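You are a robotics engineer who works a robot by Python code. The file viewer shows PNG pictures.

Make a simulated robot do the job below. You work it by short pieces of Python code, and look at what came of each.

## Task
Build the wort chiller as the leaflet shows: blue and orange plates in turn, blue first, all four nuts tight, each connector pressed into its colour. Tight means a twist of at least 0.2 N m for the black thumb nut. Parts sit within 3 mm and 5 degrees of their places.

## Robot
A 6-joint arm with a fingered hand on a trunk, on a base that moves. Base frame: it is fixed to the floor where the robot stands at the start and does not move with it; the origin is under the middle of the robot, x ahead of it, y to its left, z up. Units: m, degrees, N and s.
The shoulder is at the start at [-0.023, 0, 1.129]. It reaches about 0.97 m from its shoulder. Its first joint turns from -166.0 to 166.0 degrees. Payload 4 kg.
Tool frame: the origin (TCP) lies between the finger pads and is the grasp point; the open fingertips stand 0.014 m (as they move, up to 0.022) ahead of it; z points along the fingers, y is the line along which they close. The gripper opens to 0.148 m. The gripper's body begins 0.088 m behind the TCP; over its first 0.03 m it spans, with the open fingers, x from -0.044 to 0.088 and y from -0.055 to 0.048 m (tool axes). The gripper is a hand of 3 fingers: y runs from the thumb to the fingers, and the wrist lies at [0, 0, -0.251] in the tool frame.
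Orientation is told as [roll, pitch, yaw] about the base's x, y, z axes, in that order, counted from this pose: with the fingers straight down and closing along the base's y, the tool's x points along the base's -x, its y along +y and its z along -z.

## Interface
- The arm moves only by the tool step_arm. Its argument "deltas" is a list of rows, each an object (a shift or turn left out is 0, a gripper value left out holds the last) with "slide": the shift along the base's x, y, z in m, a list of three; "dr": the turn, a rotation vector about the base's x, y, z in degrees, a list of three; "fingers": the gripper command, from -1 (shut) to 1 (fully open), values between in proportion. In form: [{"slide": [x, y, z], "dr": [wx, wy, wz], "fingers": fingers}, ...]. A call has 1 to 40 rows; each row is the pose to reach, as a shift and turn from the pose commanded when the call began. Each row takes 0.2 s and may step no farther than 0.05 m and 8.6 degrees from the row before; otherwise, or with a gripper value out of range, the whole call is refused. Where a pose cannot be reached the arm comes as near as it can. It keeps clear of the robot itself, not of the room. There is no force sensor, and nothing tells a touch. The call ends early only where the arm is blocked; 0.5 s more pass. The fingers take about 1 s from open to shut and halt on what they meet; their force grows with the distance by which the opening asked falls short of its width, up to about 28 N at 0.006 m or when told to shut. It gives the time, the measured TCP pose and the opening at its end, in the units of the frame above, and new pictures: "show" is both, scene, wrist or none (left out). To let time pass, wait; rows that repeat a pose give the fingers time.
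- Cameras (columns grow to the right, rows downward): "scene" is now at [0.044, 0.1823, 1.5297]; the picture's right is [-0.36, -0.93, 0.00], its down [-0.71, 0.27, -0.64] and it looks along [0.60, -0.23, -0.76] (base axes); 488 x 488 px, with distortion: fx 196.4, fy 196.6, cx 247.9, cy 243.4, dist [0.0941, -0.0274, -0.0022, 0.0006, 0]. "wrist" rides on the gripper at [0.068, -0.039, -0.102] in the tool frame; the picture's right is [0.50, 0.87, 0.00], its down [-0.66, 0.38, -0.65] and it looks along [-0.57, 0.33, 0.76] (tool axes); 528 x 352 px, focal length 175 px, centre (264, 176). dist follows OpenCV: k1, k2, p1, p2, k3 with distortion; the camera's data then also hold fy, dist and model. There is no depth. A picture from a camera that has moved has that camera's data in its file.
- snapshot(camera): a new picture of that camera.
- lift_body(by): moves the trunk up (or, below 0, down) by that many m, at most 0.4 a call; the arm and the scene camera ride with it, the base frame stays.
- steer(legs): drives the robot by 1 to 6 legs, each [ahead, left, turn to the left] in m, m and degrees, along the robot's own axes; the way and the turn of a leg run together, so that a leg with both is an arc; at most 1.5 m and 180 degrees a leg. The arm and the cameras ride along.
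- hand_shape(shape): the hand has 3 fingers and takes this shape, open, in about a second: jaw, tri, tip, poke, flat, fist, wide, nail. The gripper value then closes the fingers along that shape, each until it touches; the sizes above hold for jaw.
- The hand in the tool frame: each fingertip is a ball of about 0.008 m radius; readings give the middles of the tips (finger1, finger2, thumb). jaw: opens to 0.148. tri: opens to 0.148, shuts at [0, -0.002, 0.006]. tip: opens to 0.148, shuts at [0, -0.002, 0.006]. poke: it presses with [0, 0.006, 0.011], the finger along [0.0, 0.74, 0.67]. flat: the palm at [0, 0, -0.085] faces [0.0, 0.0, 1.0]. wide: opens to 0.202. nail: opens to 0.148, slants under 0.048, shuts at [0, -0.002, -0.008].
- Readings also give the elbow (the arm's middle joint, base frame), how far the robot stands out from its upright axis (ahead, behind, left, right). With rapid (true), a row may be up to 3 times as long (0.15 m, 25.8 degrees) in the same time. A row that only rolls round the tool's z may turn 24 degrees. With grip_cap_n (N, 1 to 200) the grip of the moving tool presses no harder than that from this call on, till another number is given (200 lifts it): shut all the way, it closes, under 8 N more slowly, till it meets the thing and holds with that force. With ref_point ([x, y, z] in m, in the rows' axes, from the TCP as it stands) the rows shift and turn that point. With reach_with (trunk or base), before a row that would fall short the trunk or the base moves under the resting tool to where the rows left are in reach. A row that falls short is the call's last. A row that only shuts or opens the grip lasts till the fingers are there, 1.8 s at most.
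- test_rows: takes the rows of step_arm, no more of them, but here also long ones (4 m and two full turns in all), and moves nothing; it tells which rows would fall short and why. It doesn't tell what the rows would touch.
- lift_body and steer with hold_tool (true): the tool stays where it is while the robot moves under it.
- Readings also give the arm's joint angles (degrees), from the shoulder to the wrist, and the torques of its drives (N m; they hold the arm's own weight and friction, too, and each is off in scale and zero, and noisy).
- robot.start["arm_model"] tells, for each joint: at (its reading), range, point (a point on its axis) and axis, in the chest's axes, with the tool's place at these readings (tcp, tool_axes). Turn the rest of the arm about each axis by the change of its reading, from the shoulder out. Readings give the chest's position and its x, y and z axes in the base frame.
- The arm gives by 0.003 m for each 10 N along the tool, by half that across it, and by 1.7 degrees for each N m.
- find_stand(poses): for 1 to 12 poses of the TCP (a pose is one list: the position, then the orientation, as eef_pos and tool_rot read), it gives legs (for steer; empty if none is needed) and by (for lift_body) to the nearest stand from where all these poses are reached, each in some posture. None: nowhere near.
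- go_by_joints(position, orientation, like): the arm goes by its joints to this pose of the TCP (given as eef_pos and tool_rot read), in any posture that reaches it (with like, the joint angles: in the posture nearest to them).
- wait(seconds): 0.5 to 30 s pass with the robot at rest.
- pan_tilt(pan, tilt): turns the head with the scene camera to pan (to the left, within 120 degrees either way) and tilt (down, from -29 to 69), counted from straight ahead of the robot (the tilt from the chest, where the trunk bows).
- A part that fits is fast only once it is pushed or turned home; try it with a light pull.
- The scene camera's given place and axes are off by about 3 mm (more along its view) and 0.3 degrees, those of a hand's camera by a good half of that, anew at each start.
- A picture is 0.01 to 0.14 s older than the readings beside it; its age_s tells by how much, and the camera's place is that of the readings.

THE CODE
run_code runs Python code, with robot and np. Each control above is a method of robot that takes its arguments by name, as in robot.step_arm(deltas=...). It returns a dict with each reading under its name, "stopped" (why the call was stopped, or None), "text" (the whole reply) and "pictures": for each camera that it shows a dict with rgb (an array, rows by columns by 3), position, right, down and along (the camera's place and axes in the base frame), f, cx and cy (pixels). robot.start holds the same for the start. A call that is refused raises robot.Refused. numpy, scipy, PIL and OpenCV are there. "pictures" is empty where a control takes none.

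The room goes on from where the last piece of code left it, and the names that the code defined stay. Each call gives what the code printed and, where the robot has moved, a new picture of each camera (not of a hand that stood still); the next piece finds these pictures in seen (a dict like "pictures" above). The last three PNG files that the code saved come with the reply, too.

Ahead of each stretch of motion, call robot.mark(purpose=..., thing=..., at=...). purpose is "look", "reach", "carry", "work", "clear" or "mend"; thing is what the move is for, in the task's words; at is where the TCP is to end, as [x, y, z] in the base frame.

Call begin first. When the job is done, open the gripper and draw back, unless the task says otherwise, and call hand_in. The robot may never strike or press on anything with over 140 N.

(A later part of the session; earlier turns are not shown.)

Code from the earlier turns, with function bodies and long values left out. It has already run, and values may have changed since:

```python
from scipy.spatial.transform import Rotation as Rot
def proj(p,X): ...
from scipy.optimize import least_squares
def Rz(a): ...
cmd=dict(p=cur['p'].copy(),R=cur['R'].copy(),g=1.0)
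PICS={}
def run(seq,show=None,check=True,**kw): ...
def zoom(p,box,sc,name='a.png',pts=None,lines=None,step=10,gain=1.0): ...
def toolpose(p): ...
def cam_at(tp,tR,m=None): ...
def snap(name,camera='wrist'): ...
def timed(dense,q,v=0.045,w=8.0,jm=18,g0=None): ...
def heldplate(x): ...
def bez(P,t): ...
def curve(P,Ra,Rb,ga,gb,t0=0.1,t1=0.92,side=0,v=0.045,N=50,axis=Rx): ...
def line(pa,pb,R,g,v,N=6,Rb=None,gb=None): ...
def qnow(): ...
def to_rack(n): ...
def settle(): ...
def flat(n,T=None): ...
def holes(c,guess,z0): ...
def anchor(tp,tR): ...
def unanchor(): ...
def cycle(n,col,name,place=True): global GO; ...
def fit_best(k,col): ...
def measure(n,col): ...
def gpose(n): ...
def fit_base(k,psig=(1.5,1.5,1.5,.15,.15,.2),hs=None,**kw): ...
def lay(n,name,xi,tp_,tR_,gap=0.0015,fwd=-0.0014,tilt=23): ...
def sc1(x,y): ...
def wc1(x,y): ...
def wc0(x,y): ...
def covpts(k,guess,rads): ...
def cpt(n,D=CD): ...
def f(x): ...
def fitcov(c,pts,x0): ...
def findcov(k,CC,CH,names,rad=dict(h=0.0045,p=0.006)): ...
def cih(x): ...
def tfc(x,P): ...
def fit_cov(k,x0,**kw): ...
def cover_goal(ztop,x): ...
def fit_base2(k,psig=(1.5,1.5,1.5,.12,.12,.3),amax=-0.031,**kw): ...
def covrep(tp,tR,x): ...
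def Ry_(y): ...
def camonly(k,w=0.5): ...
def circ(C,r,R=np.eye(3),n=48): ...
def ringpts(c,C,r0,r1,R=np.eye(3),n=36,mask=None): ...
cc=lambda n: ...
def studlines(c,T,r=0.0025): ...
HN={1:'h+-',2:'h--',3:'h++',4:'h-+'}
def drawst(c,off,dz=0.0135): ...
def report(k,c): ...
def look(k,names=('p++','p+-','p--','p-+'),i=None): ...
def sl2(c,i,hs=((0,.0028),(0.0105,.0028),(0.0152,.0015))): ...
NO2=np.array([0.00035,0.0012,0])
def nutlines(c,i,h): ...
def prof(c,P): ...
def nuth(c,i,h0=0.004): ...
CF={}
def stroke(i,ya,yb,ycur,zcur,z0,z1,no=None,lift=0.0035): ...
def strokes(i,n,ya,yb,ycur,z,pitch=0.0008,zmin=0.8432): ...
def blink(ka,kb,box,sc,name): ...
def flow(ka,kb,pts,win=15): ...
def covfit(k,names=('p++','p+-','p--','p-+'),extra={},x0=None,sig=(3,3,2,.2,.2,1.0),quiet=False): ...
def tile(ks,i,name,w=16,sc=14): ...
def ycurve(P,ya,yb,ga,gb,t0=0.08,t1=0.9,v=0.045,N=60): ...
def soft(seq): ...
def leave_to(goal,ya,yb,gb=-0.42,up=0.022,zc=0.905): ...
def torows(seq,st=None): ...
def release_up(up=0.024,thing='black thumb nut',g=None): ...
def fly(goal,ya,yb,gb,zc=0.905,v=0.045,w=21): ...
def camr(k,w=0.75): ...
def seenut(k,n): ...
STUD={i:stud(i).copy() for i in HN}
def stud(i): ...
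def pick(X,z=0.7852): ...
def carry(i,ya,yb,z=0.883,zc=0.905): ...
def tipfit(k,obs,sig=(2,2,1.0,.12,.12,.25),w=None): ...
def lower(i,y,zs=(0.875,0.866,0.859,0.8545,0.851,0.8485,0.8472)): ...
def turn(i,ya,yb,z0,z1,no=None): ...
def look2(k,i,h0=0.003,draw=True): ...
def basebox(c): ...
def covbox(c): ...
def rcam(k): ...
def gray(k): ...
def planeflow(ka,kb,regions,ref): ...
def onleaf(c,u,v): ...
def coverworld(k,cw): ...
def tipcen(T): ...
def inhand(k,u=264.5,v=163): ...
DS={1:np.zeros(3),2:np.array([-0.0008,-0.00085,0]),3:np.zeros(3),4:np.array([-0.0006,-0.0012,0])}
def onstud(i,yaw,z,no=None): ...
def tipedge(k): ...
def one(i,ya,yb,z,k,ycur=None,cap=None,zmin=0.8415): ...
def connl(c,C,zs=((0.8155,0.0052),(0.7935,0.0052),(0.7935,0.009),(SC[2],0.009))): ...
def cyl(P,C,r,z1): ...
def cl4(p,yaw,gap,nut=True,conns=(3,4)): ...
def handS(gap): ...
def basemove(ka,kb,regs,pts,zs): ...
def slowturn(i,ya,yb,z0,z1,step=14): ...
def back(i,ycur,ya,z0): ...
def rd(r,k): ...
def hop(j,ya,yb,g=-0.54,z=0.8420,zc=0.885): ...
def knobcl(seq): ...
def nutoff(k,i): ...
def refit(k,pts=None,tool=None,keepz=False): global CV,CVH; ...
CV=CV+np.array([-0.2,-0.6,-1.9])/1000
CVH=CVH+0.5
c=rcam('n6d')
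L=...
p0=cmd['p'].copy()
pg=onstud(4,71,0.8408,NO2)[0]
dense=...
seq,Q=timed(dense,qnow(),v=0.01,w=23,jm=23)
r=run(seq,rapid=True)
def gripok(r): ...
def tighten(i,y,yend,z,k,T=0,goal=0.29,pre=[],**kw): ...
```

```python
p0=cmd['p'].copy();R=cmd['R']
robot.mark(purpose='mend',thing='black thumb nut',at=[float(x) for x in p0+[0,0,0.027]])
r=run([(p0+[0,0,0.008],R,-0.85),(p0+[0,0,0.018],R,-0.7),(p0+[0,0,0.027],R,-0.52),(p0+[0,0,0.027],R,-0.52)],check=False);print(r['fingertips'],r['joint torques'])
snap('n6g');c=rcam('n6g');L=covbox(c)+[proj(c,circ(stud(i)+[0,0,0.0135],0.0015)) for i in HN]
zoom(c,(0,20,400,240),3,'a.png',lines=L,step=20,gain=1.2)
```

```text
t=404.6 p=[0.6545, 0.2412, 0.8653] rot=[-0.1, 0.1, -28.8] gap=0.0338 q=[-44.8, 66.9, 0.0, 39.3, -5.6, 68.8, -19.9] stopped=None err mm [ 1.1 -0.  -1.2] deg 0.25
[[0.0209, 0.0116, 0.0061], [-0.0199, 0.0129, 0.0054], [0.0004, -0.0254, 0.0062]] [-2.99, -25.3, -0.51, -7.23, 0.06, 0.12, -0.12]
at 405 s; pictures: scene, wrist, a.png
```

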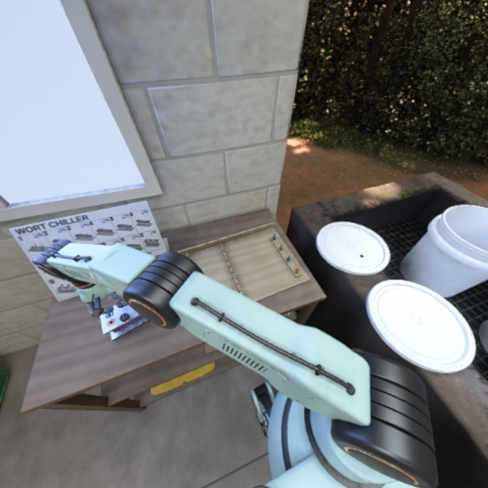

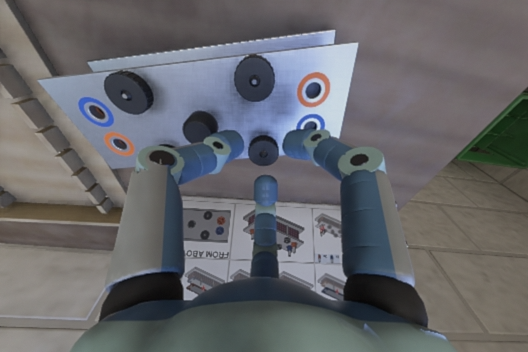

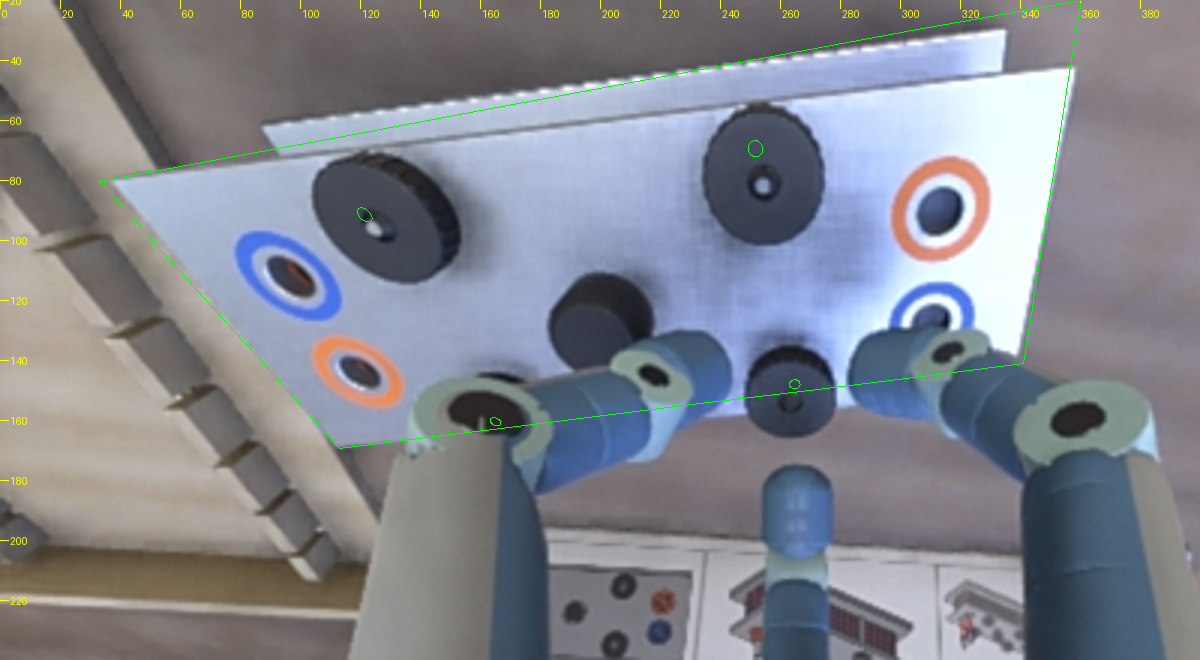

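```python
cf=refit('n6g',{'p--':(313.3,90),'p+-':(96.3,112),'p++':(119.5,144)})
print(CV,CVH,STUD)
c=rcam('n6g');L=covbox(c)+[proj(c,circ(stud(i)+[0,0,0.0135],0.0015)) for i in HN]+[proj(c,circ(cc(n),0.0105)) for n in('p++','p+-','p--','p-+')]
zoom(c,(60,30,360,190),4,'a.png',lines=L,step=20,gain=1.3)
d=nutoff('n6g',2);d=nutoff('n6g',1)
for k,uv in(('n6c',None),):pass
print(tipedge('n6e'),tipedge('n6b'),tipedge('n4j'),tipedge('n5b'))
```

```text
covfit n6g [-7.94  0.66  0.94 -0.19 -0.09  2.71 10.53] {'p++': 36, 'p+-': 36, 'p--': 36, 'p-+': 20} rms px 0.08
moved [ 5.5  0.5 -0. ] turn [ 0.19  0.09 -2.71]
[0.6379 0.1921 0.8266] -83.40661036017079 {1: array([0.6149, 0.1448, 0.8284]), 2: array([0.6045, 0.235 , 0.8284]), 3: array([0.6729, 0.1518, 0.8284]), 4: array([0.6625, 0.2419, 0.8284])}
stud 2 (np.float64(254.35), np.float64(81.96), np.float64(18.5)) offset mm [-0.4 -0.7  0. ] DS [-0.6 -0.3  0. ]
stud 1 (np.float64(124.61), np.float64(96.27), np.float64(16.4)) offset mm [-0.2 -1.   0. ] DS [0. 0. 0.]
(17.63, 0.12) (17.6, 0.16) (17.49, 0.3) (17.35, 0.48)
at 405 s; pictures: a.png
```

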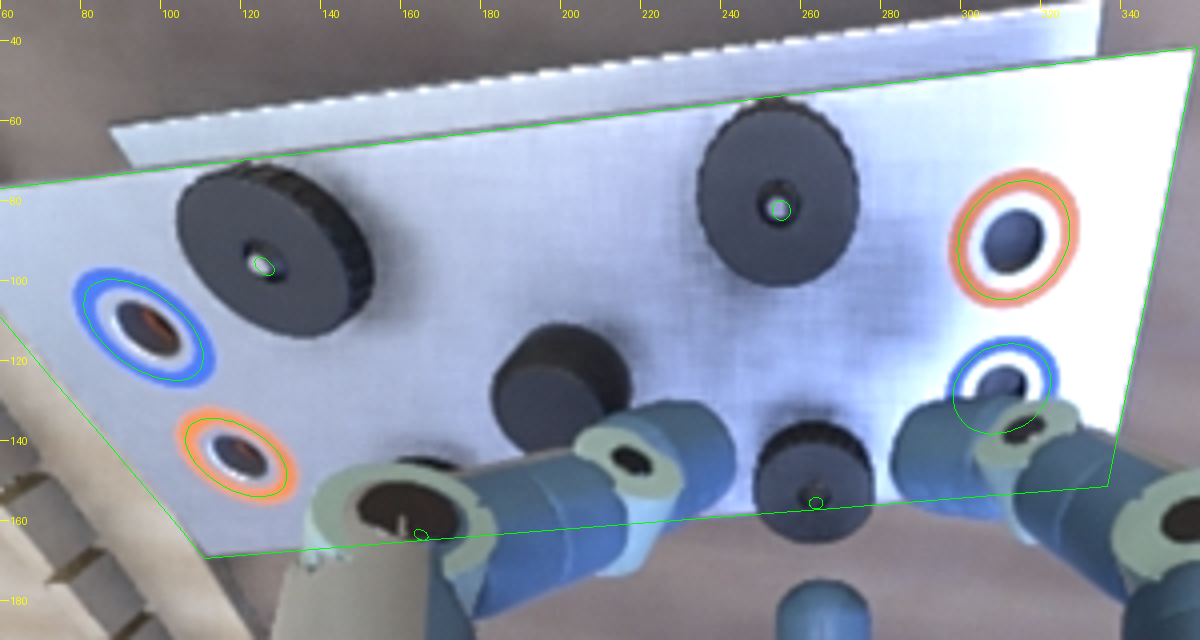

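```python
DS[4]=np.array([-0.0009,-0.0003,0])
p0=cmd['p'].copy();pg=onstud(4,-65,0.8415,NO2)[0];robot.mark(purpose='mend',thing='black thumb nut',at=[float(x) for x in pg])
dense=ycurve([p0,np.r_[pg[:2],0.864],np.r_[pg[:2],0.860],pg+[0,0,0.014]],-29,-65,-0.52,-0.54,t0=0.0,t1=1.0,v=0.008)+line(pg+[0,0,0.014],pg,Ry_(-65),-0.54,0.006)
seq,Q=timed(dense,qnow(),v=0.008,w=16,jm=23);print(len(seq),knobcl(seq),Q[-1].round(1))
r=run(seq,rapid=True);print(r['fingertips'],r['joint torques']);snap('n6h');d=nutoff('n6h',4);print(tipedge('n6h'))
zoom(rcam('n6h'),(224,115,308,199),9,'b.png',gain=1.6)
```

```text
6 k:9.9 4:10.2 4:6.4 4:3.5 4:3.0 4:3.0 [-44.2  70.3  36.   -5.5  68.5  15.7]
t=406.3 p=[0.6608, 0.2395, 0.841] rot=[-0.3, 0.0, -64.8] gap=0.0351 q=[-44.1, 70.5, 0.0, 35.7, -5.4, 68.7, 15.3] stopped=None err mm [ 0.1 -1.2 -0.5] deg 0.36
[[0.0217, 0.0126, 0.0055], [-0.0218, 0.0116, 0.0061], [0.0004, -0.0254, 0.0062]] [-3.03, -26.48, -0.85, -6.64, 0.11, 0.01, -0.12]
stud 4 (np.float64(266.43), np.float64(165.75), np.float64(10.1)) offset mm [ 0.  -0.8  0. ] DS [-0.9 -0.3  0. ]
(17.64, 0.1)
at 406 s; pictures: scene, wrist, b.png
```

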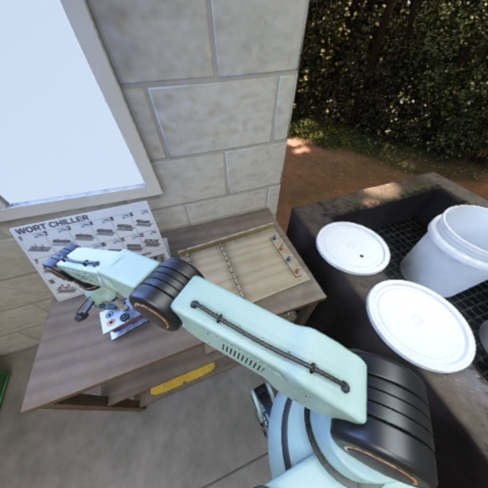

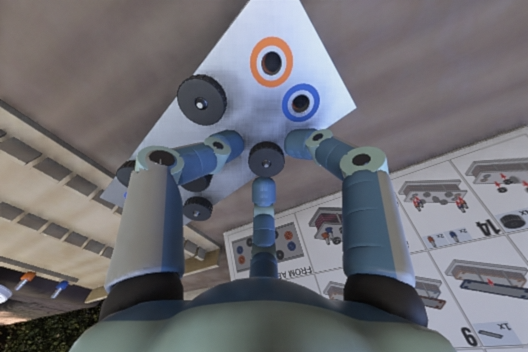

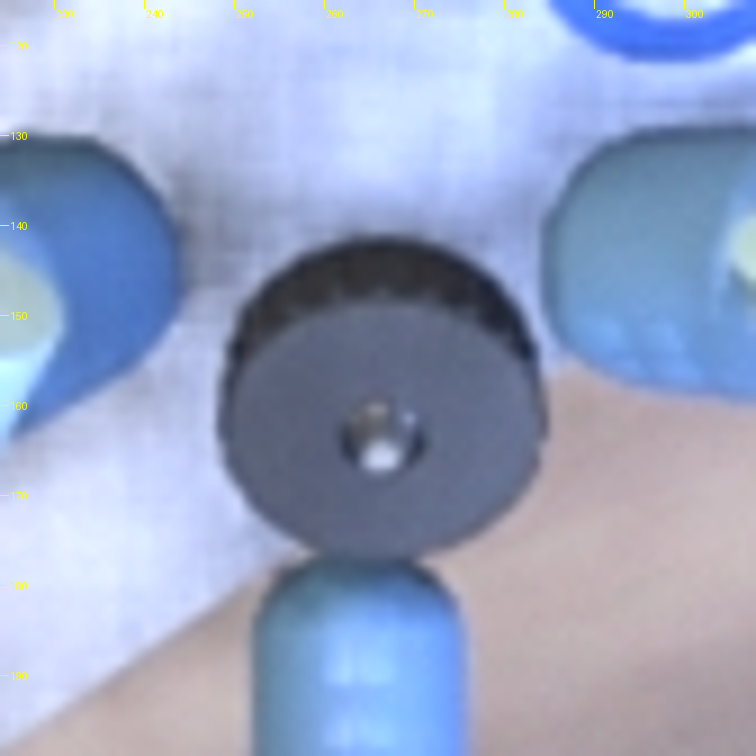

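```python
def bend(r):
    T=np.array(r['fingertips']);return [round(float(a0-np.degrees(np.arctan2(t[1],t[0])))) for t,a0 in zip(T,(30,150,-90))]
def probe(i,y,dy,z,pre=[],**kw):
    r=run(pre+slowturn(i,y,y-dy,z,z,step=8),check=False,**kw);T=r['joint torques'][6]+0.07
    print('  yaw',y-dy,r['fingertips'],'bend',bend(r),r['joint torques'],'twist',round(T,2));return y-dy,T,r
DS[4]=np.array([-0.0005,-0.0003,0])
robot.mark(purpose='work',thing='black thumb nut',at=[float(x) for x in cmd['p']])
y,T,r=probe(4,-65,16,0.8408,pre=[(*onstud(4,-65,0.8415,NO2),-1.0)],grip_cap_n=200)
snap('n6i');zoom(rcam('n6i'),(234,125,298,189),12,'a.png',gain=1.6)
```

```text
t=407.8 p=[0.6599, 0.2403, 0.84] rot=[-0.4, 0.1, -80.7] gap=0.0222 q=[-44.1, 70.8, 0.0, 35.4, -5.3, 68.9, 31.2] stopped=None err mm [-1.  -0.7 -0.8] deg 0.51
  yaw -81 [[0.0179, 0.0072, 0.0046], [-0.0143, 0.0099, 0.0053], [0.001, -0.0156, 0.0052]] bend [8, 5, -4] [-2.72, -26.72, -0.75, -7.71, -0.12, -0.32, -0.01] twist 0.06
at 408 s; pictures: scene, wrist, a.png
```

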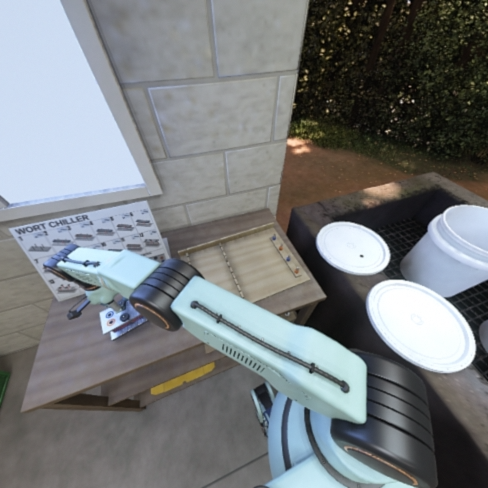

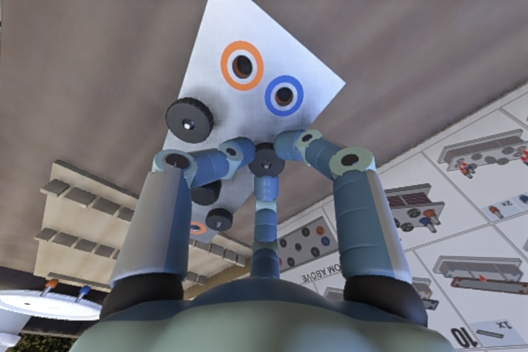

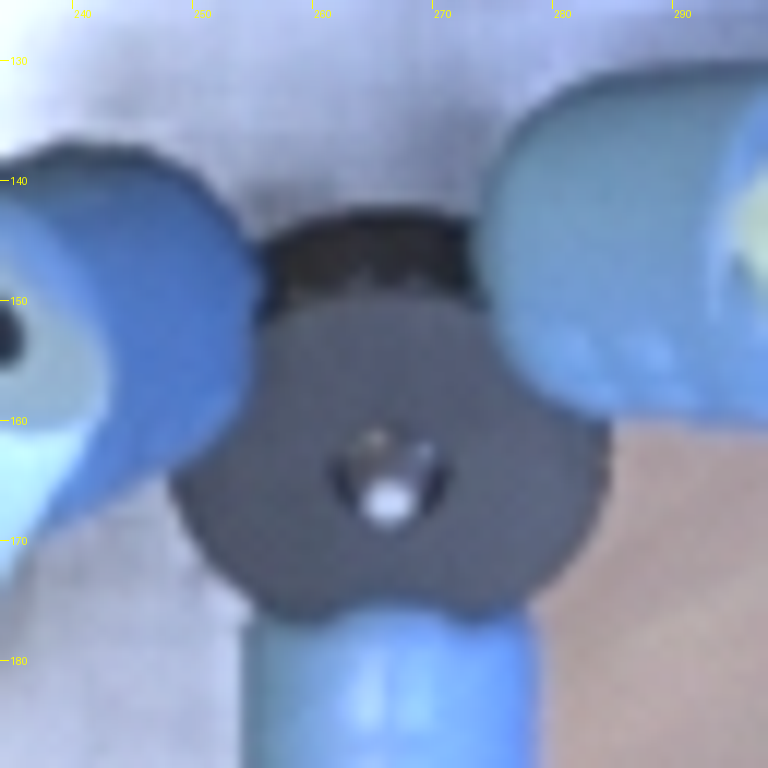

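```python
y,T,r=probe(4,y,14,0.8406)
snap('n6j');zoom(rcam('n6j'),(234,125,298,189),12,'a.png',gain=1.6)
```

```text
t=408.7 p=[0.6601, 0.242, 0.8406] rot=[0.0, 0.0, -94.8] gap=0.022 q=[-44.2, 70.4, 0.0, 36.2, -5.5, 68.2, 45.5] stopped=None err mm [-0.7  0.7  0. ] deg 0.2
  yaw -95 [[0.0181, 0.0052, 0.0048], [-0.0126, 0.0121, 0.0047], [0.001, -0.0156, 0.0052]] bend [14, 14, -4] [-2.83, -27.58, -0.47, -8.4, 0.09, -0.38, 0.16] twist 0.23
at 409 s; pictures: scene, wrist, a.png
```

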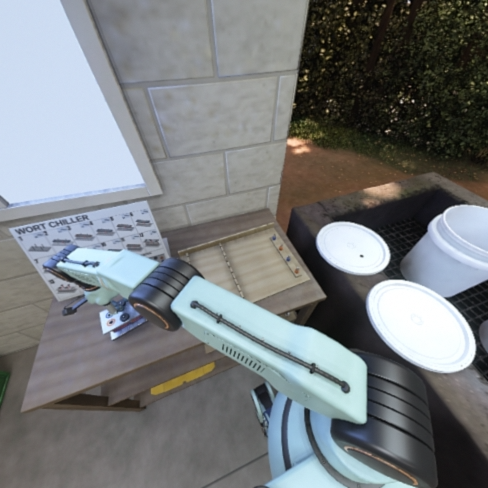

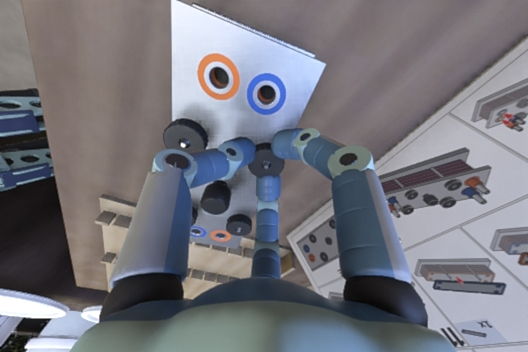

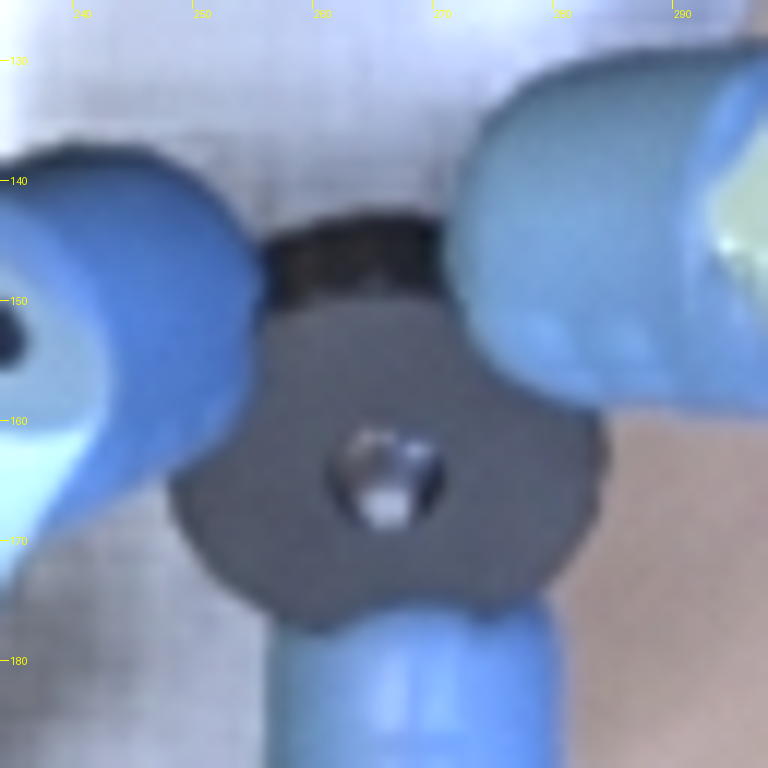

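```python
y,T,r=probe(4,y,10,0.8406)
snap('n6k');zoom(rcam('n6k'),(234,125,298,189),12,'a.png',gain=1.6)
```

```text
t=409.6 p=[0.6598, 0.2424, 0.8406] rot=[-0.2, -0.2, -104.1] gap=0.0218 q=[-44.2, 70.9, 0.0, 35.2, -5.4, 69.0, 54.8] stopped=None err mm [-1.   0.9  0. ] deg 0.94
  yaw -105 [[0.0174, 0.0029, 0.0053], [-0.0121, 0.0144, 0.0046], [-0.0002, -0.0147, 0.0045]] bend [21, 20, 1] [-0.99, -27.63, -0.69, -7.91, -0.3, -0.32, 0.41] twist 0.48
at 410 s; pictures: scene, wrist, a.png
```

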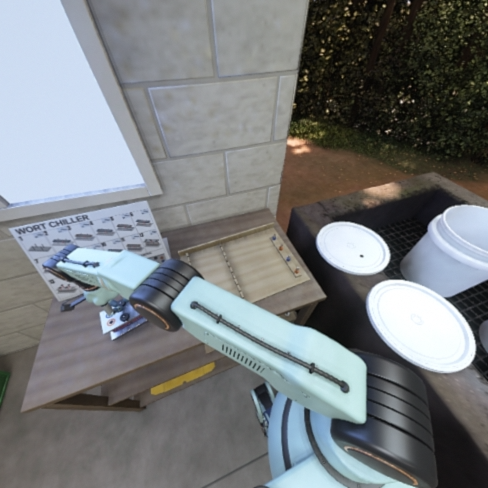

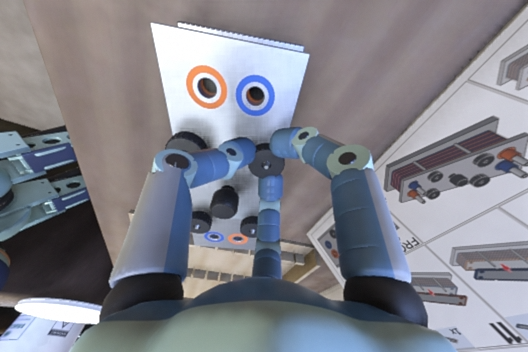

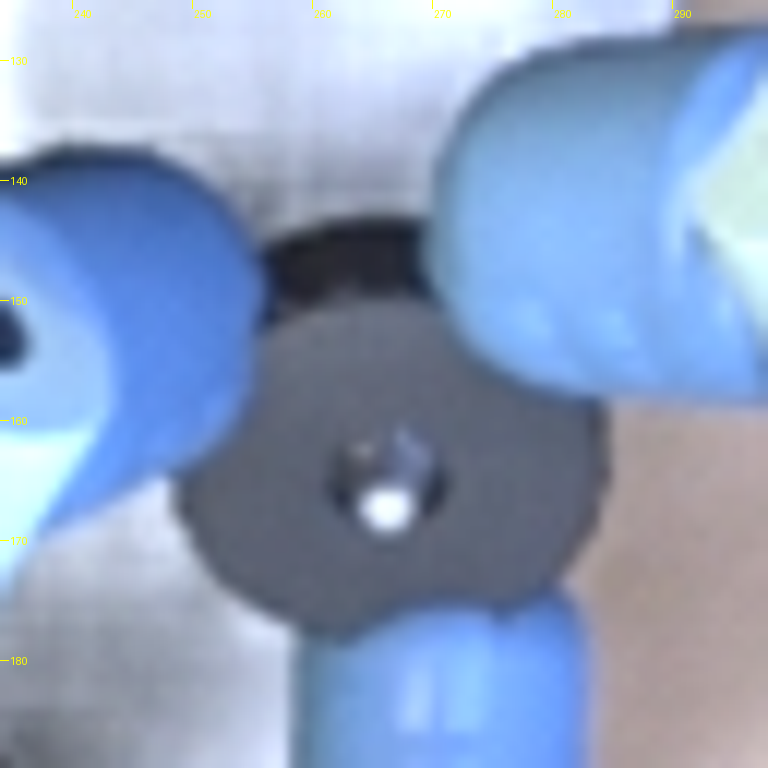

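```python
r=release_up(0.026,g=-0.54);print(r['fingertips'],r['joint torques']);snap('n6l')
cf=refit('n6l');print(CV,CVH)
DS[1]=np.array([-0.0002,-0.0003,0])
seq=hop(1,-105,-111,zc=0.885,z=0.8420);print(len(seq),knobcl(seq))
c=rcam('n6l');L=covbox(c)+[proj(c,circ(stud(i)+[0,0,0.0135],0.0015)) for i in HN]
zoom(c,(140,10,340,250),4,'b.png',lines=L,step=20,gain=1.2)
```

```text
t=411.3 p=[0.6622, 0.2398, 0.8655] rot=[-0.2, -0.2, -104.9] gap=0.033 q=[-44.2, 68.4, 0.0, 36.1, -5.4, 70.5, 55.4] stopped=None err mm [ 1.4 -1.7 -1.1] deg 0.3
[[0.0224, 0.0118, 0.0056], [-0.0215, 0.0117, 0.0063], [0.0002, -0.0253, 0.0057]] [-3.35, -26.39, -0.86, -6.74, 0.1, 0.15, -0.05]
covfit n6l [-0.53 -0.36  0.2  -0.32  0.21  0.09 10.42] {'p++': 36, 'p+-': 36, 'p--': 36, 'p-+': 36} rms px 0.11
moved [0.8 0.3 0.8] turn [ 0.32 -0.21 -0.09]
[0.6386 0.1924 0.8274] -83.49940027799634
8 k:14.7 k:14.2 k:13.9 k:10.0 k:8.9 1:4.8 k:1.8 k:1.5
at 411 s; pictures: scene, wrist, b.png
```

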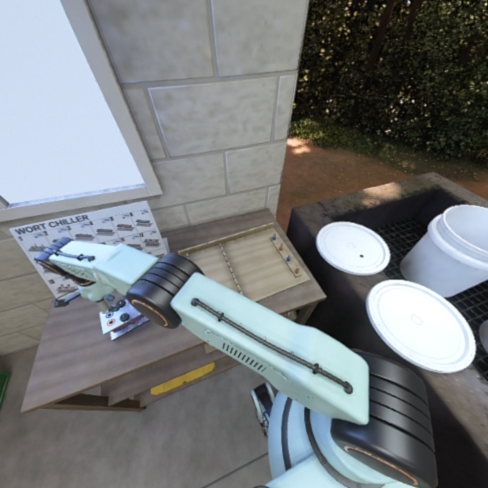

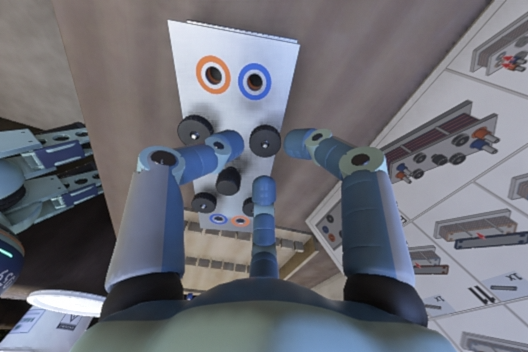

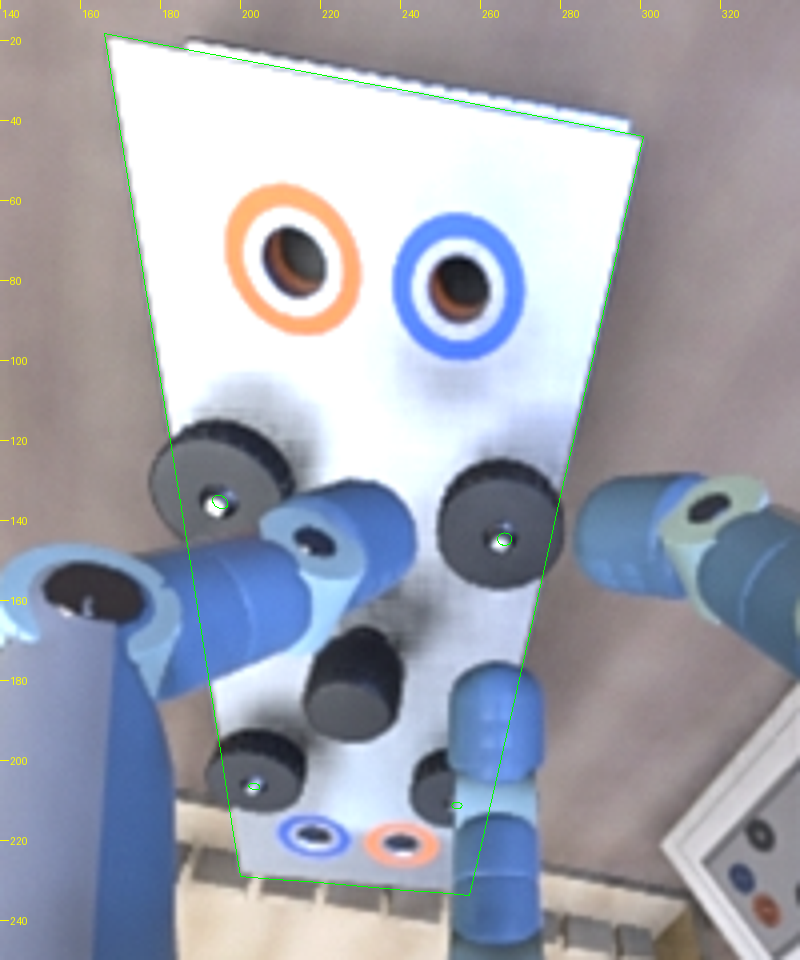

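```python
CV[2]=0.8267
seq=hop(1,-105,-114,zc=0.885,z=0.8420);print(len(seq),knobcl(seq))
r=run(seq,rapid=True);snap('n7a');d=nutoff('n7a',1);print(tipedge('n7a'))
zoom(rcam('n7a'),(224,115,308,199),9,'b.png',gain=1.4)
def seat(i,y,yend,z,pre,goal=0.3):
    T=0;b=0
    while y>yend+4:
        dy=min(y-yend,36 if(T<0.15 and b<8) else 14 if T<0.22 else 9)
        r=run(pre+slowturn(i,y,y-dy,z,z,step=18),check=False,rapid=True);pre=[];y-=dy;T=r['joint torques'][6]+0.08;b=np.mean(bend(r)[:2])
        print('  yaw',y,r['fingertips'],'bend',bend(r),r['joint torques'],'twist',round(T,2))
        if T>=goal or b>20 or r['stopped'] or not gripok(r):return y,T,True
    return y,T,False
if np.linalg.norm(d-DS[1])<0.0025:
    robot.mark(purpose='work',thing='black thumb nut',at=[float(x) for x in cmd['p']])
    y,T,done=seat(1,-114,-222,0.8412,[(*onstud(1,-114,0.8420,NO2),-1.0)])
    snap('n7b');print(tipedge('n7b'));zoom(rcam('n7b'),(234,125,298,189),12,'a.png',gain=1.4)
```

```text
8 k:14.6 k:14.2 k:13.9 k:10.3 1:9.8 1:4.8 1:3.0 1:3.0
t=413.3 p=[0.6146, 0.1442, 0.8416] rot=[0.0, 0.1, -114.0] gap=0.033 q=[-39.8, 51.3, 0.0, 76.3, -6.3, 46.8, 62.6] stopped=None err mm [ 0.5 -0.8 -0.4] deg 0.1
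stud 1 (np.float64(264.5), np.float64(164.64), np.float64(11.8)) offset mm [-1.  -0.8  0. ] DS [-0.2 -0.3  0. ]
(17.2, 0.67)
t=414.8 p=[0.6144, 0.145, 0.8415] rot=[-0.2, 0.0, -150.1] gap=0.0191 q=[-39.9, 51.5, 0.0, 76.0, -6.2, 47.0, 98.7] stopped=None err mm [-0.1 -0.7  0.3] deg 0.22
  yaw -150 [[0.0164, 0.0076, 0.0044], [-0.0152, 0.0083, 0.0056], [0.0004, -0.0154, 0.0051]] bend [5, -1, -1] [-2.21, -22.99, -0.78, -6.12, 0.07, 0.19, -0.08] twist 0.0
t=415.9 p=[0.615, 0.1456, 0.839] rot=[0.0, -0.1, 174.2] gap=0.0193 q=[-39.9, 51.6, 0.0, 75.7, -6.4, 47.2, 134.6] stopped=None err mm [-0.2 -0.5 -2.2] deg 0.22
  yaw -186 [[0.0159, 0.0098, 0.0061], [-0.0152, 0.0083, 0.0056], [-0.0005, -0.0176, 0.0059]] bend [-2, -1, 2] [-2.66, -22.62, -0.77, -4.52, 0.1, 0.12, -0.08] twist 0.0
t=417.2 p=[0.6165, 0.1447, 0.8406] rot=[0.0, -0.1, 137.9] gap=0.0193 q=[-39.8, 51.7, 0.0, 75.6, -6.3, 47.3, 170.6] stopped=None err mm [ 0.6 -1.3 -0.6] deg 0.14
  yaw -222 [[0.0157, 0.0085, 0.0048], [-0.0165, 0.0091, 0.0048], [0.0001, -0.0158, 0.0055]] bend [2, -1, 0] [-3.59, -22.45, -0.63, -5.75, 0.24, 0.25, -0.08] twist 0.0
(16.93, 1.01)
at 417 s; pictures: scene, wrist, b.png, a.png
```

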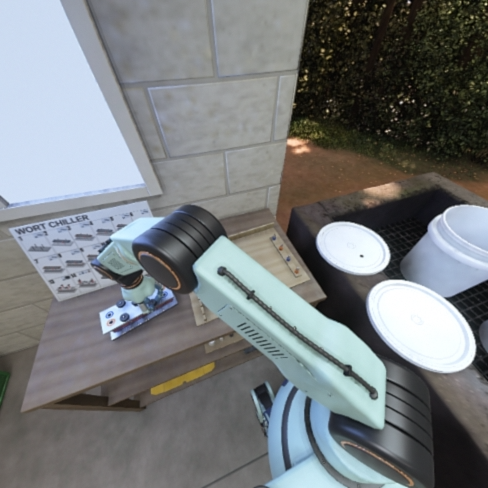

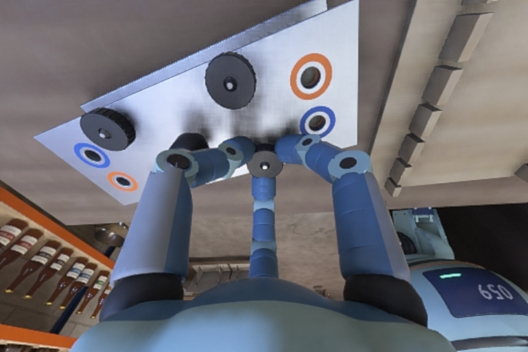

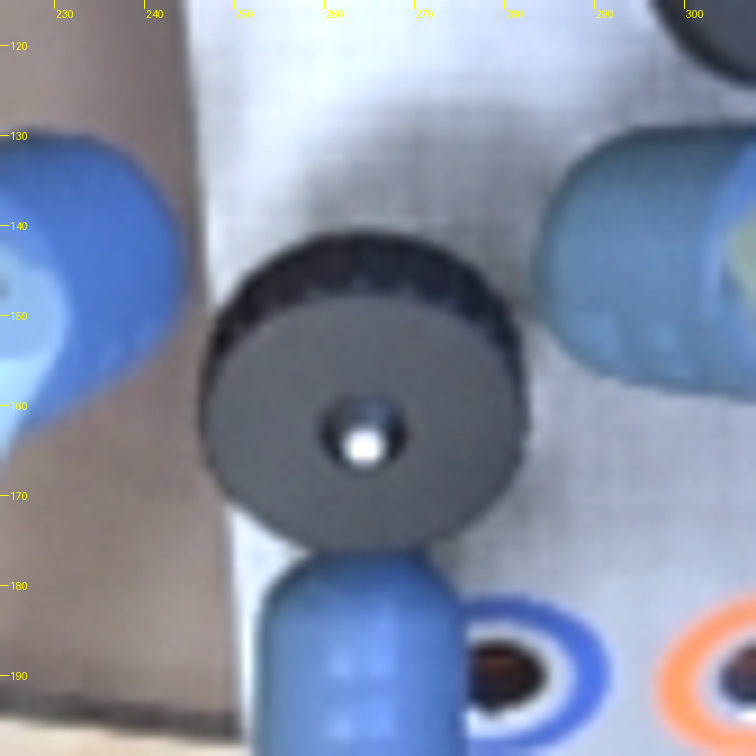

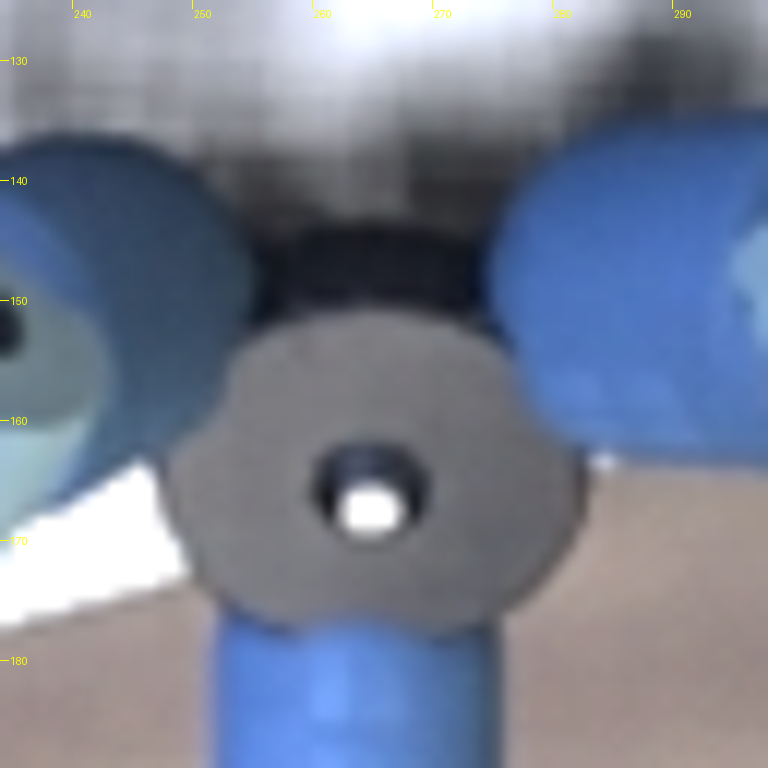

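```python
for n in range(3):
    y,T,done=seat(1,-111,-221,0.8408,back(1,y,-111,0.8416))
    snap(f'n7c{n}');print(tipedge(f'n7c{n}'))
    if done:break
zoom(rcam(f'n7c{n}'),(234,125,298,189),12,'a.png',gain=1.4)
```

```text
t=420.6 p=[0.6143, 0.1449, 0.8405] rot=[0.0, -0.3, -147.2] gap=0.0218 q=[-39.9, 51.6, 0.0, 75.9, -6.5, 47.2, 96.0] stopped=None err mm [-0.1 -0.8 -0.3] deg 0.36
  yaw -147 [[0.0159, 0.0098, 0.0046], [-0.015, 0.0079, 0.0051], [0.0005, -0.0159, 0.0047]] bend [-2, -2, -2] [-1.79, -23.8, -0.73, -7.85, -0.13, -0.8, -0.03] twist 0.05
t=421.6 p=[0.6133, 0.1465, 0.8409] rot=[-0.1, 0.1, 177.2] gap=0.0218 q=[-40.0, 51.5, 0.0, 76.1, -6.5, 46.8, 131.8] stopped=None err mm [-1.8  0.4  0.1] deg 0.25
  yaw -183 [[0.0159, 0.0098, 0.0046], [-0.015, 0.0079, 0.0051], [0.0005, -0.0159, 0.0047]] bend [-2, -2, -2] [-0.29, -23.77, -0.63, -7.65, -0.83, -0.76, -0.03] twist 0.05
t=422.4 p=[0.6139, 0.146, 0.8395] rot=[-0.1, -0.1, 141.1] gap=0.0218 q=[-39.9, 51.6, 0.0, 75.8, -6.3, 47.0, 167.7] stopped=None err mm [-2.  -0.  -1.3] deg 0.17
  yaw -219 [[0.0168, 0.0091, 0.0044], [-0.0138, 0.0088, 0.0053], [0.0005, -0.0159, 0.0047]] bend [2, 3, -2] [0.04, -23.33, -0.65, -7.27, -0.8, -0.31, 0.01] twist 0.09
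(17.41, 0.4)
t=425.1 p=[0.615, 0.1441, 0.8402] rot=[-0.3, -0.3, -147.1] gap=0.0261 q=[-39.8, 51.5, 0.0, 76.0, -6.2, 47.2, 95.6] stopped=None err mm [ 0.6 -1.6 -0.6] deg 0.44
  yaw -147 [[0.0172, 0.0076, 0.0049], [-0.0136, 0.0093, 0.004], [-0.0005, -0.0173, 0.0037]] bend [6, 4, 2] [-3.16, -25.27, -0.64, -7.75, 0.19, -0.61, 0.05] twist 0.13
t=426.0 p=[0.6131, 0.1444, 0.8393] rot=[0.0, -0.1, 176.9] gap=0.0262 q=[-39.9, 51.6, 0.0, 76.0, -6.4, 47.0, 131.9] stopped=None err mm [-2.  -1.7 -1.5] deg 0.14
  yaw -183 [[0.0172, 0.0076, 0.0049], [-0.0139, 0.0098, 0.0039], [-0.0001, -0.0165, 0.0042]] bend [6, 5, 0] [-2.34, -25.28, -0.7, -8.2, 0.02, -0.94, 0.05] twist 0.13
t=427.0 p=[0.6157, 0.1445, 0.8403] rot=[0.1, 0.0, 141.2] gap=0.0258 q=[-39.9, 51.8, 0.0, 75.5, -6.7, 47.3, 167.8] stopped=None err mm [-0.2 -1.5 -0.5] deg 0.22
  yaw -219 [[0.0162, 0.004, 0.0039], [-0.0115, 0.0123, 0.0041], [-0.0002, -0.0158, 0.0025]] bend [16, 17, 1] [-1.83, -24.91, -0.78, -7.5, -0.12, -0.17, -0.02] twist 0.06
(17.36, 0.47)
at 427 s; pictures: scene, wrist, a.png
```

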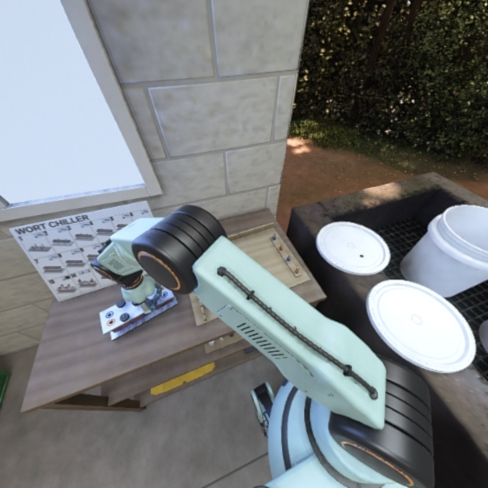

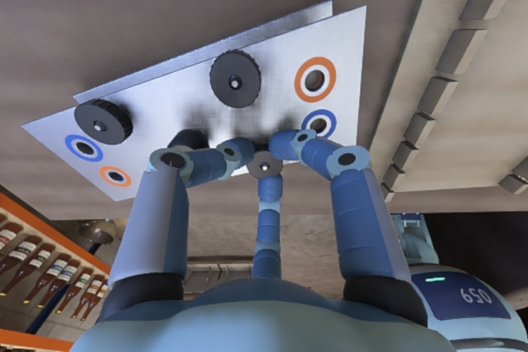

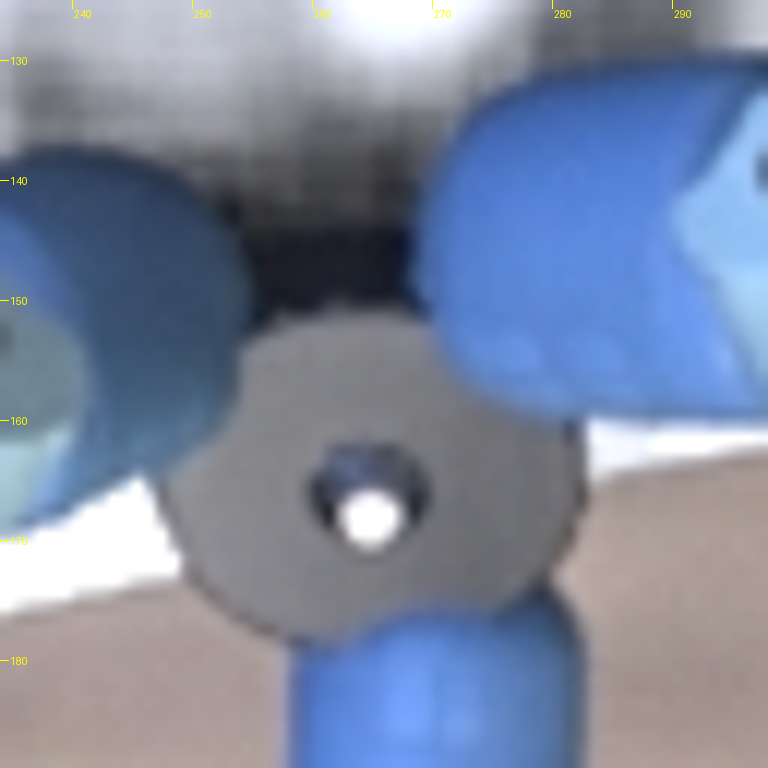

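```python
def covpose(k,pts=None):
    cw=rcam(k);x0=None
    if pts:
        tp,tR=toolpose(PICS[k]);f=lambda y:(proj(cam_at(tp+np.r_[y[:2],1]/1000,Rz(y[2])@tR),np.array([cc(n) for n in pts]))-np.array(list(pts.values()))).ravel()
        y=least_squares(f,np.zeros(3)).x;x0=np.r_[y[:2],1,0,0,y[2],10.5]
    CF[k]=covfit(k,x0=x0,sig=(30,30,3,2,2,10));print('   ',coverworld(k,cw))
covpose('n7b');covpose('n7c0');covpose('n7c1',{'p++':(315.5,79),'p-+':(84,147.5),'p--':(115,176)})
blink('n7c0','n7c1',(0,0,528,240),2,'a.png')
```

```text
covfit n7b [ 0.74 -0.34  0.7   0.24 -0.04 -0.07 10.5 ] {'p++': 36, 'p+-': 25, 'p--': 36, 'p-+': 36} rms px 0.07
    ([0.2, -0.17, 0.13, -0.24], array([-1.05,  0.47, -0.02]), array([-0.24,  0.04,  0.07]))
covfit n7c0 [ 0.43 -0.27  1.05  0.2   0.01 -0.09 10.51] {'p++': 36, 'p+-': 27, 'p--': 36, 'p-+': 36} rms px 0.08
    ([-0.22, -0.54, -0.24, -0.56], array([-1.37,  0.98, -0.39]), array([-0.2 , -0.01,  0.09]))
covfit n7c1 [ 0.65 -0.42  0.68  0.01  0.   -0.04 10.5 ] {'p++': 36, 'p+-': 23, 'p--': 36, 'p-+': 36} rms px 0.08
    ([0.16, 0.14, 0.16, 0.14], array([-0.89,  0.58,  0.15]), array([-0.01, -0.  ,  0.04]))
at 427 s; pictures: a.png
```

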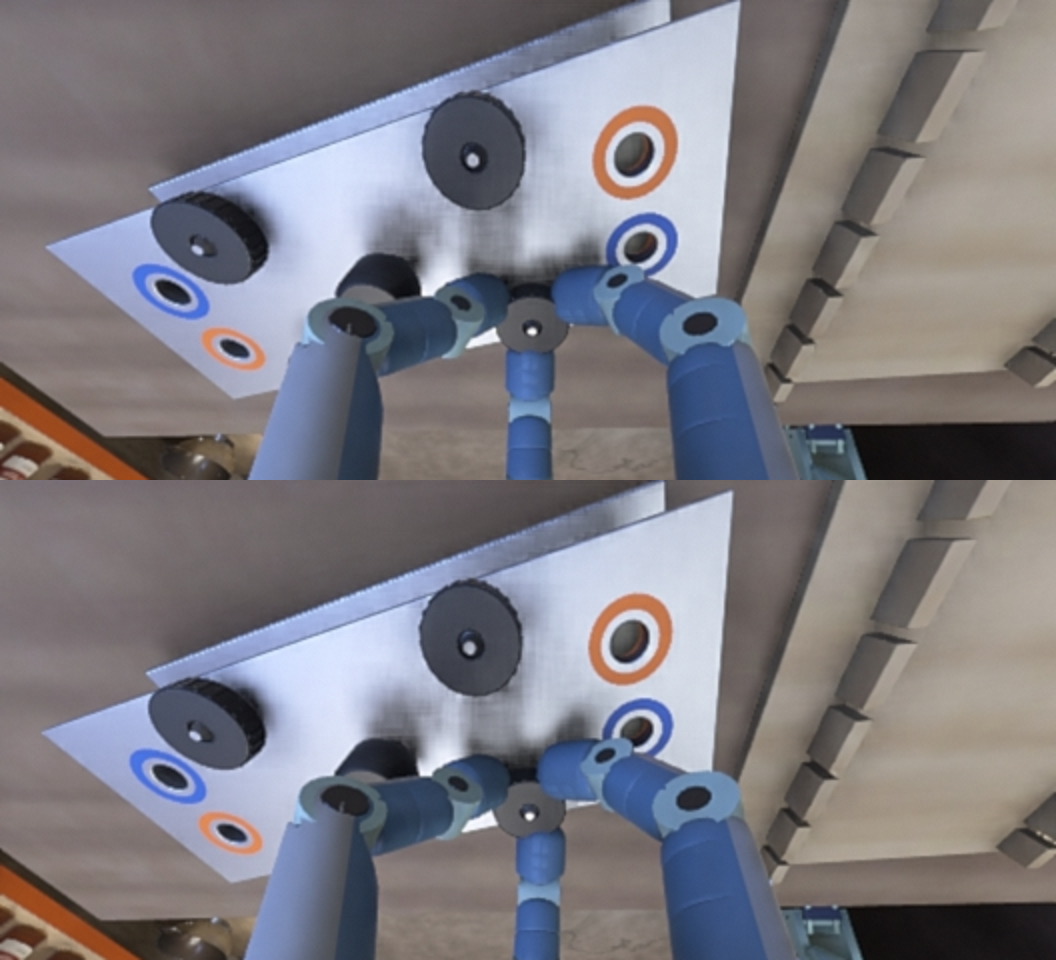

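```python
DS[1]=np.array([-0.0009,-0.0001,0])
r=run(back(1,-219,-160,0.8413),check=False,rapid=True);print(r['fingertips'],bend(r),r['joint torques'])
y=-160
for dy in(26,10,8,8):
    y,T,r=probe(1,y,dy,0.8405)
    if T>=0.3 or np.mean(bend(r)[:2])>23 or not gripok(r):break
snap('n7d');print(tipedge('n7d'));zoom(rcam('n7d'),(234,125,298,189),12,'a.png',gain=1.4)
```

```text
t=429.2 p=[0.6149, 0.1443, 0.8394] rot=[0.0, 0.1, -159.9] gap=0.0277 q=[-40.0, 51.4, 0.0, 76.3, -6.5, 46.8, 108.8] stopped=None err mm [ 1.  -1.8 -1.9] deg 0.14
[[0.0166, 0.0066, 0.0042], [-0.0136, 0.009, 0.0037], [0.0001, -0.018, 0.0037]] [8, 3, 0] [-3.08, -25.86, -0.69, -7.19, 0.12, 0.27, -0.04]
t=430.5 p=[0.6153, 0.1453, 0.8389] rot=[0.0, -0.1, 174.4] gap=0.0265 q=[-39.9, 51.7, 0.0, 75.8, -6.3, 47.1, 134.4] stopped=None err mm [ 0.8 -1.  -1.6] deg 0.41
  yaw -186 [[0.0171, 0.0027, 0.0035], [-0.0109, 0.0146, 0.003], [0.0002, -0.0153, 0.003]] bend [21, 23, -1] [-2.7, -24.17, -0.75, -6.61, 0.28, 0.25, 0.11] twist 0.18
t=431.4 p=[0.6174, 0.146, 0.8399] rot=[0.0, 0.1, 164.8] gap=0.0265 q=[-40.0, 51.6, 0.0, 75.9, -6.7, 46.9, 144.2] stopped=None err mm [ 2.7 -0.3 -0.6] deg 0.81
  yaw -196 [[0.0169, 0.0018, 0.0034], [-0.0105, 0.0147, 0.003], [0.0002, -0.0153, 0.003]] bend [24, 24, -1] [-1.49, -24.71, -0.61, -6.16, 0.28, 0.69, 0.41] twist 0.48
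(17.6, 0.16)
at 431 s; pictures: scene, wrist, a.png
```

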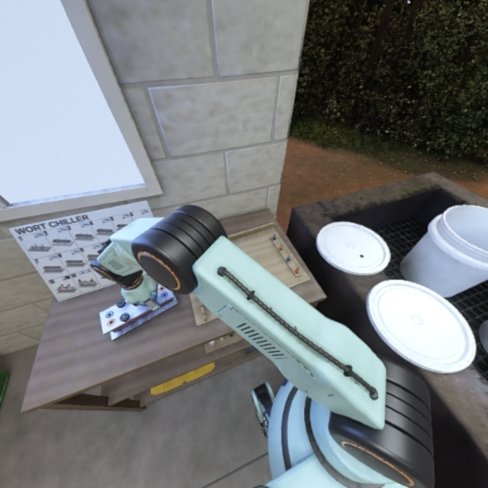

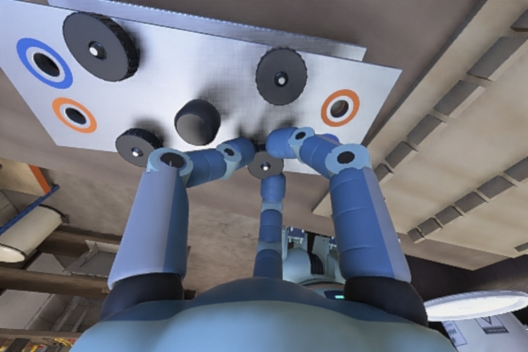

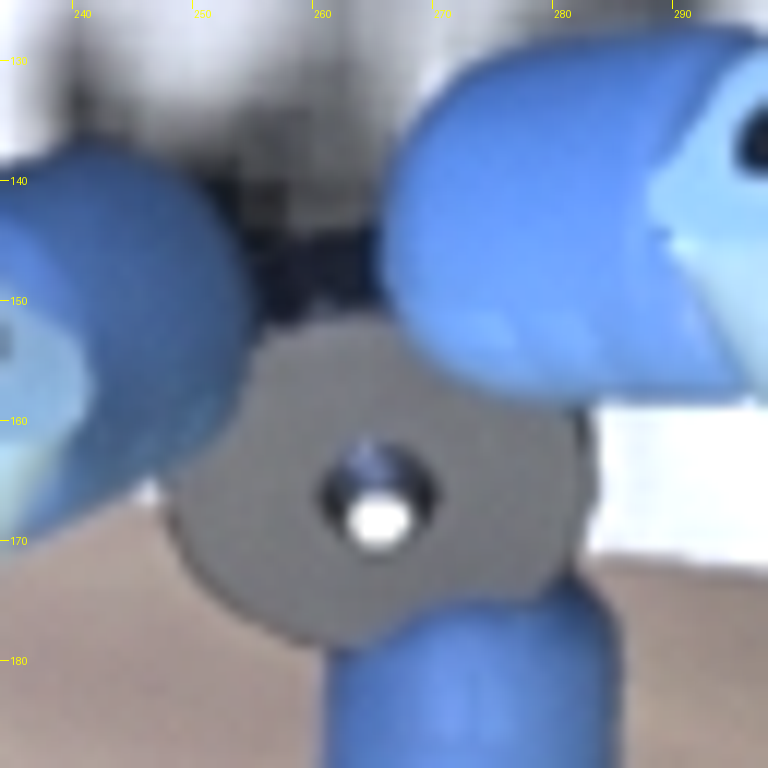

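```python
r=release_up(0.024,g=-0.54);print(r['fingertips'],r['joint torques']);snap('n7e')
covpose('n7e');d=nutoff('n7e',3);d=nutoff('n7e',1)
DS[3]=np.array([-0.0008,0.0,0])
seq=hop(3,-196,-47,zc=0.876,z=0.8418);print(len(seq),knobcl(seq))
r=run(seq,rapid=True);snap('n8a')
try:d=nutoff('n8a',3);print(tipedge('n8a'))
except Exception as e:print(e)
zoom(rcam('n8a'),(224,115,308,199),9,'b.png',gain=1.6)
```

```text
t=433.6 p=[0.6147, 0.1474, 0.8638] rot=[0.0, 0.0, 163.9] gap=0.0348 q=[-40.3, 49.3, 0.0, 76.0, -6.4, 49.2, 145.0] stopped=None err mm [ 0.   1.1 -0.7] deg 0.1
[[0.0212, 0.0119, 0.0058], [-0.0208, 0.0131, 0.0055], [-0.0001, -0.025, 0.0063]] [-2.88, -22.67, -0.74, -5.96, 0.06, 0.06, -0.03]
covfit n7e [ 0.34  0.21  1.35 -0.05  0.   -0.06 10.5 ] {'p++': 36, 'p+-': 15, 'p--': 36, 'p-+': 36} rms px 0.06
    ([-0.16, -0.09, -0.16, -0.08], array([-0.51,  0.57, -0.12]), array([ 0.05, -0.  ,  0.06]))
stud 3 (np.float64(278.96), np.float64(69.71), np.float64(22.4)) offset mm [-1.  -0.3  0. ] DS [-0.2  0.1  0. ]
stud 1 (np.float64(266.61), np.float64(149.31), np.float64(9.8)) offset mm [-1.4 -0.4  0. ] DS [-0.9 -0.1  0. ]
11 k:10.9 k:13.0 k:15.3 k:18.0 3:18.3 1:17.7 3:15.4 k:10.0 3:5.1 3:3.2 k:3.1
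t=436.3 p=[0.6729, 0.1503, 0.841] rot=[-0.2, 0.0, -47.0] gap=0.0348 q=[-37.5, 59.4, 0.0, 58.2, -5.4, 56.8, -8.0] stopped=None err mm [ 0.7 -0.7 -0.8] deg 0.2
stud 3 (np.float64(265.36), np.float64(165.42), np.float64(10.0)) offset mm [-0.4  0.2  0. ] DS [-0.8  0.   0. ]
(17.55, 0.23)
at 436 s; pictures: scene, wrist, b.png
```

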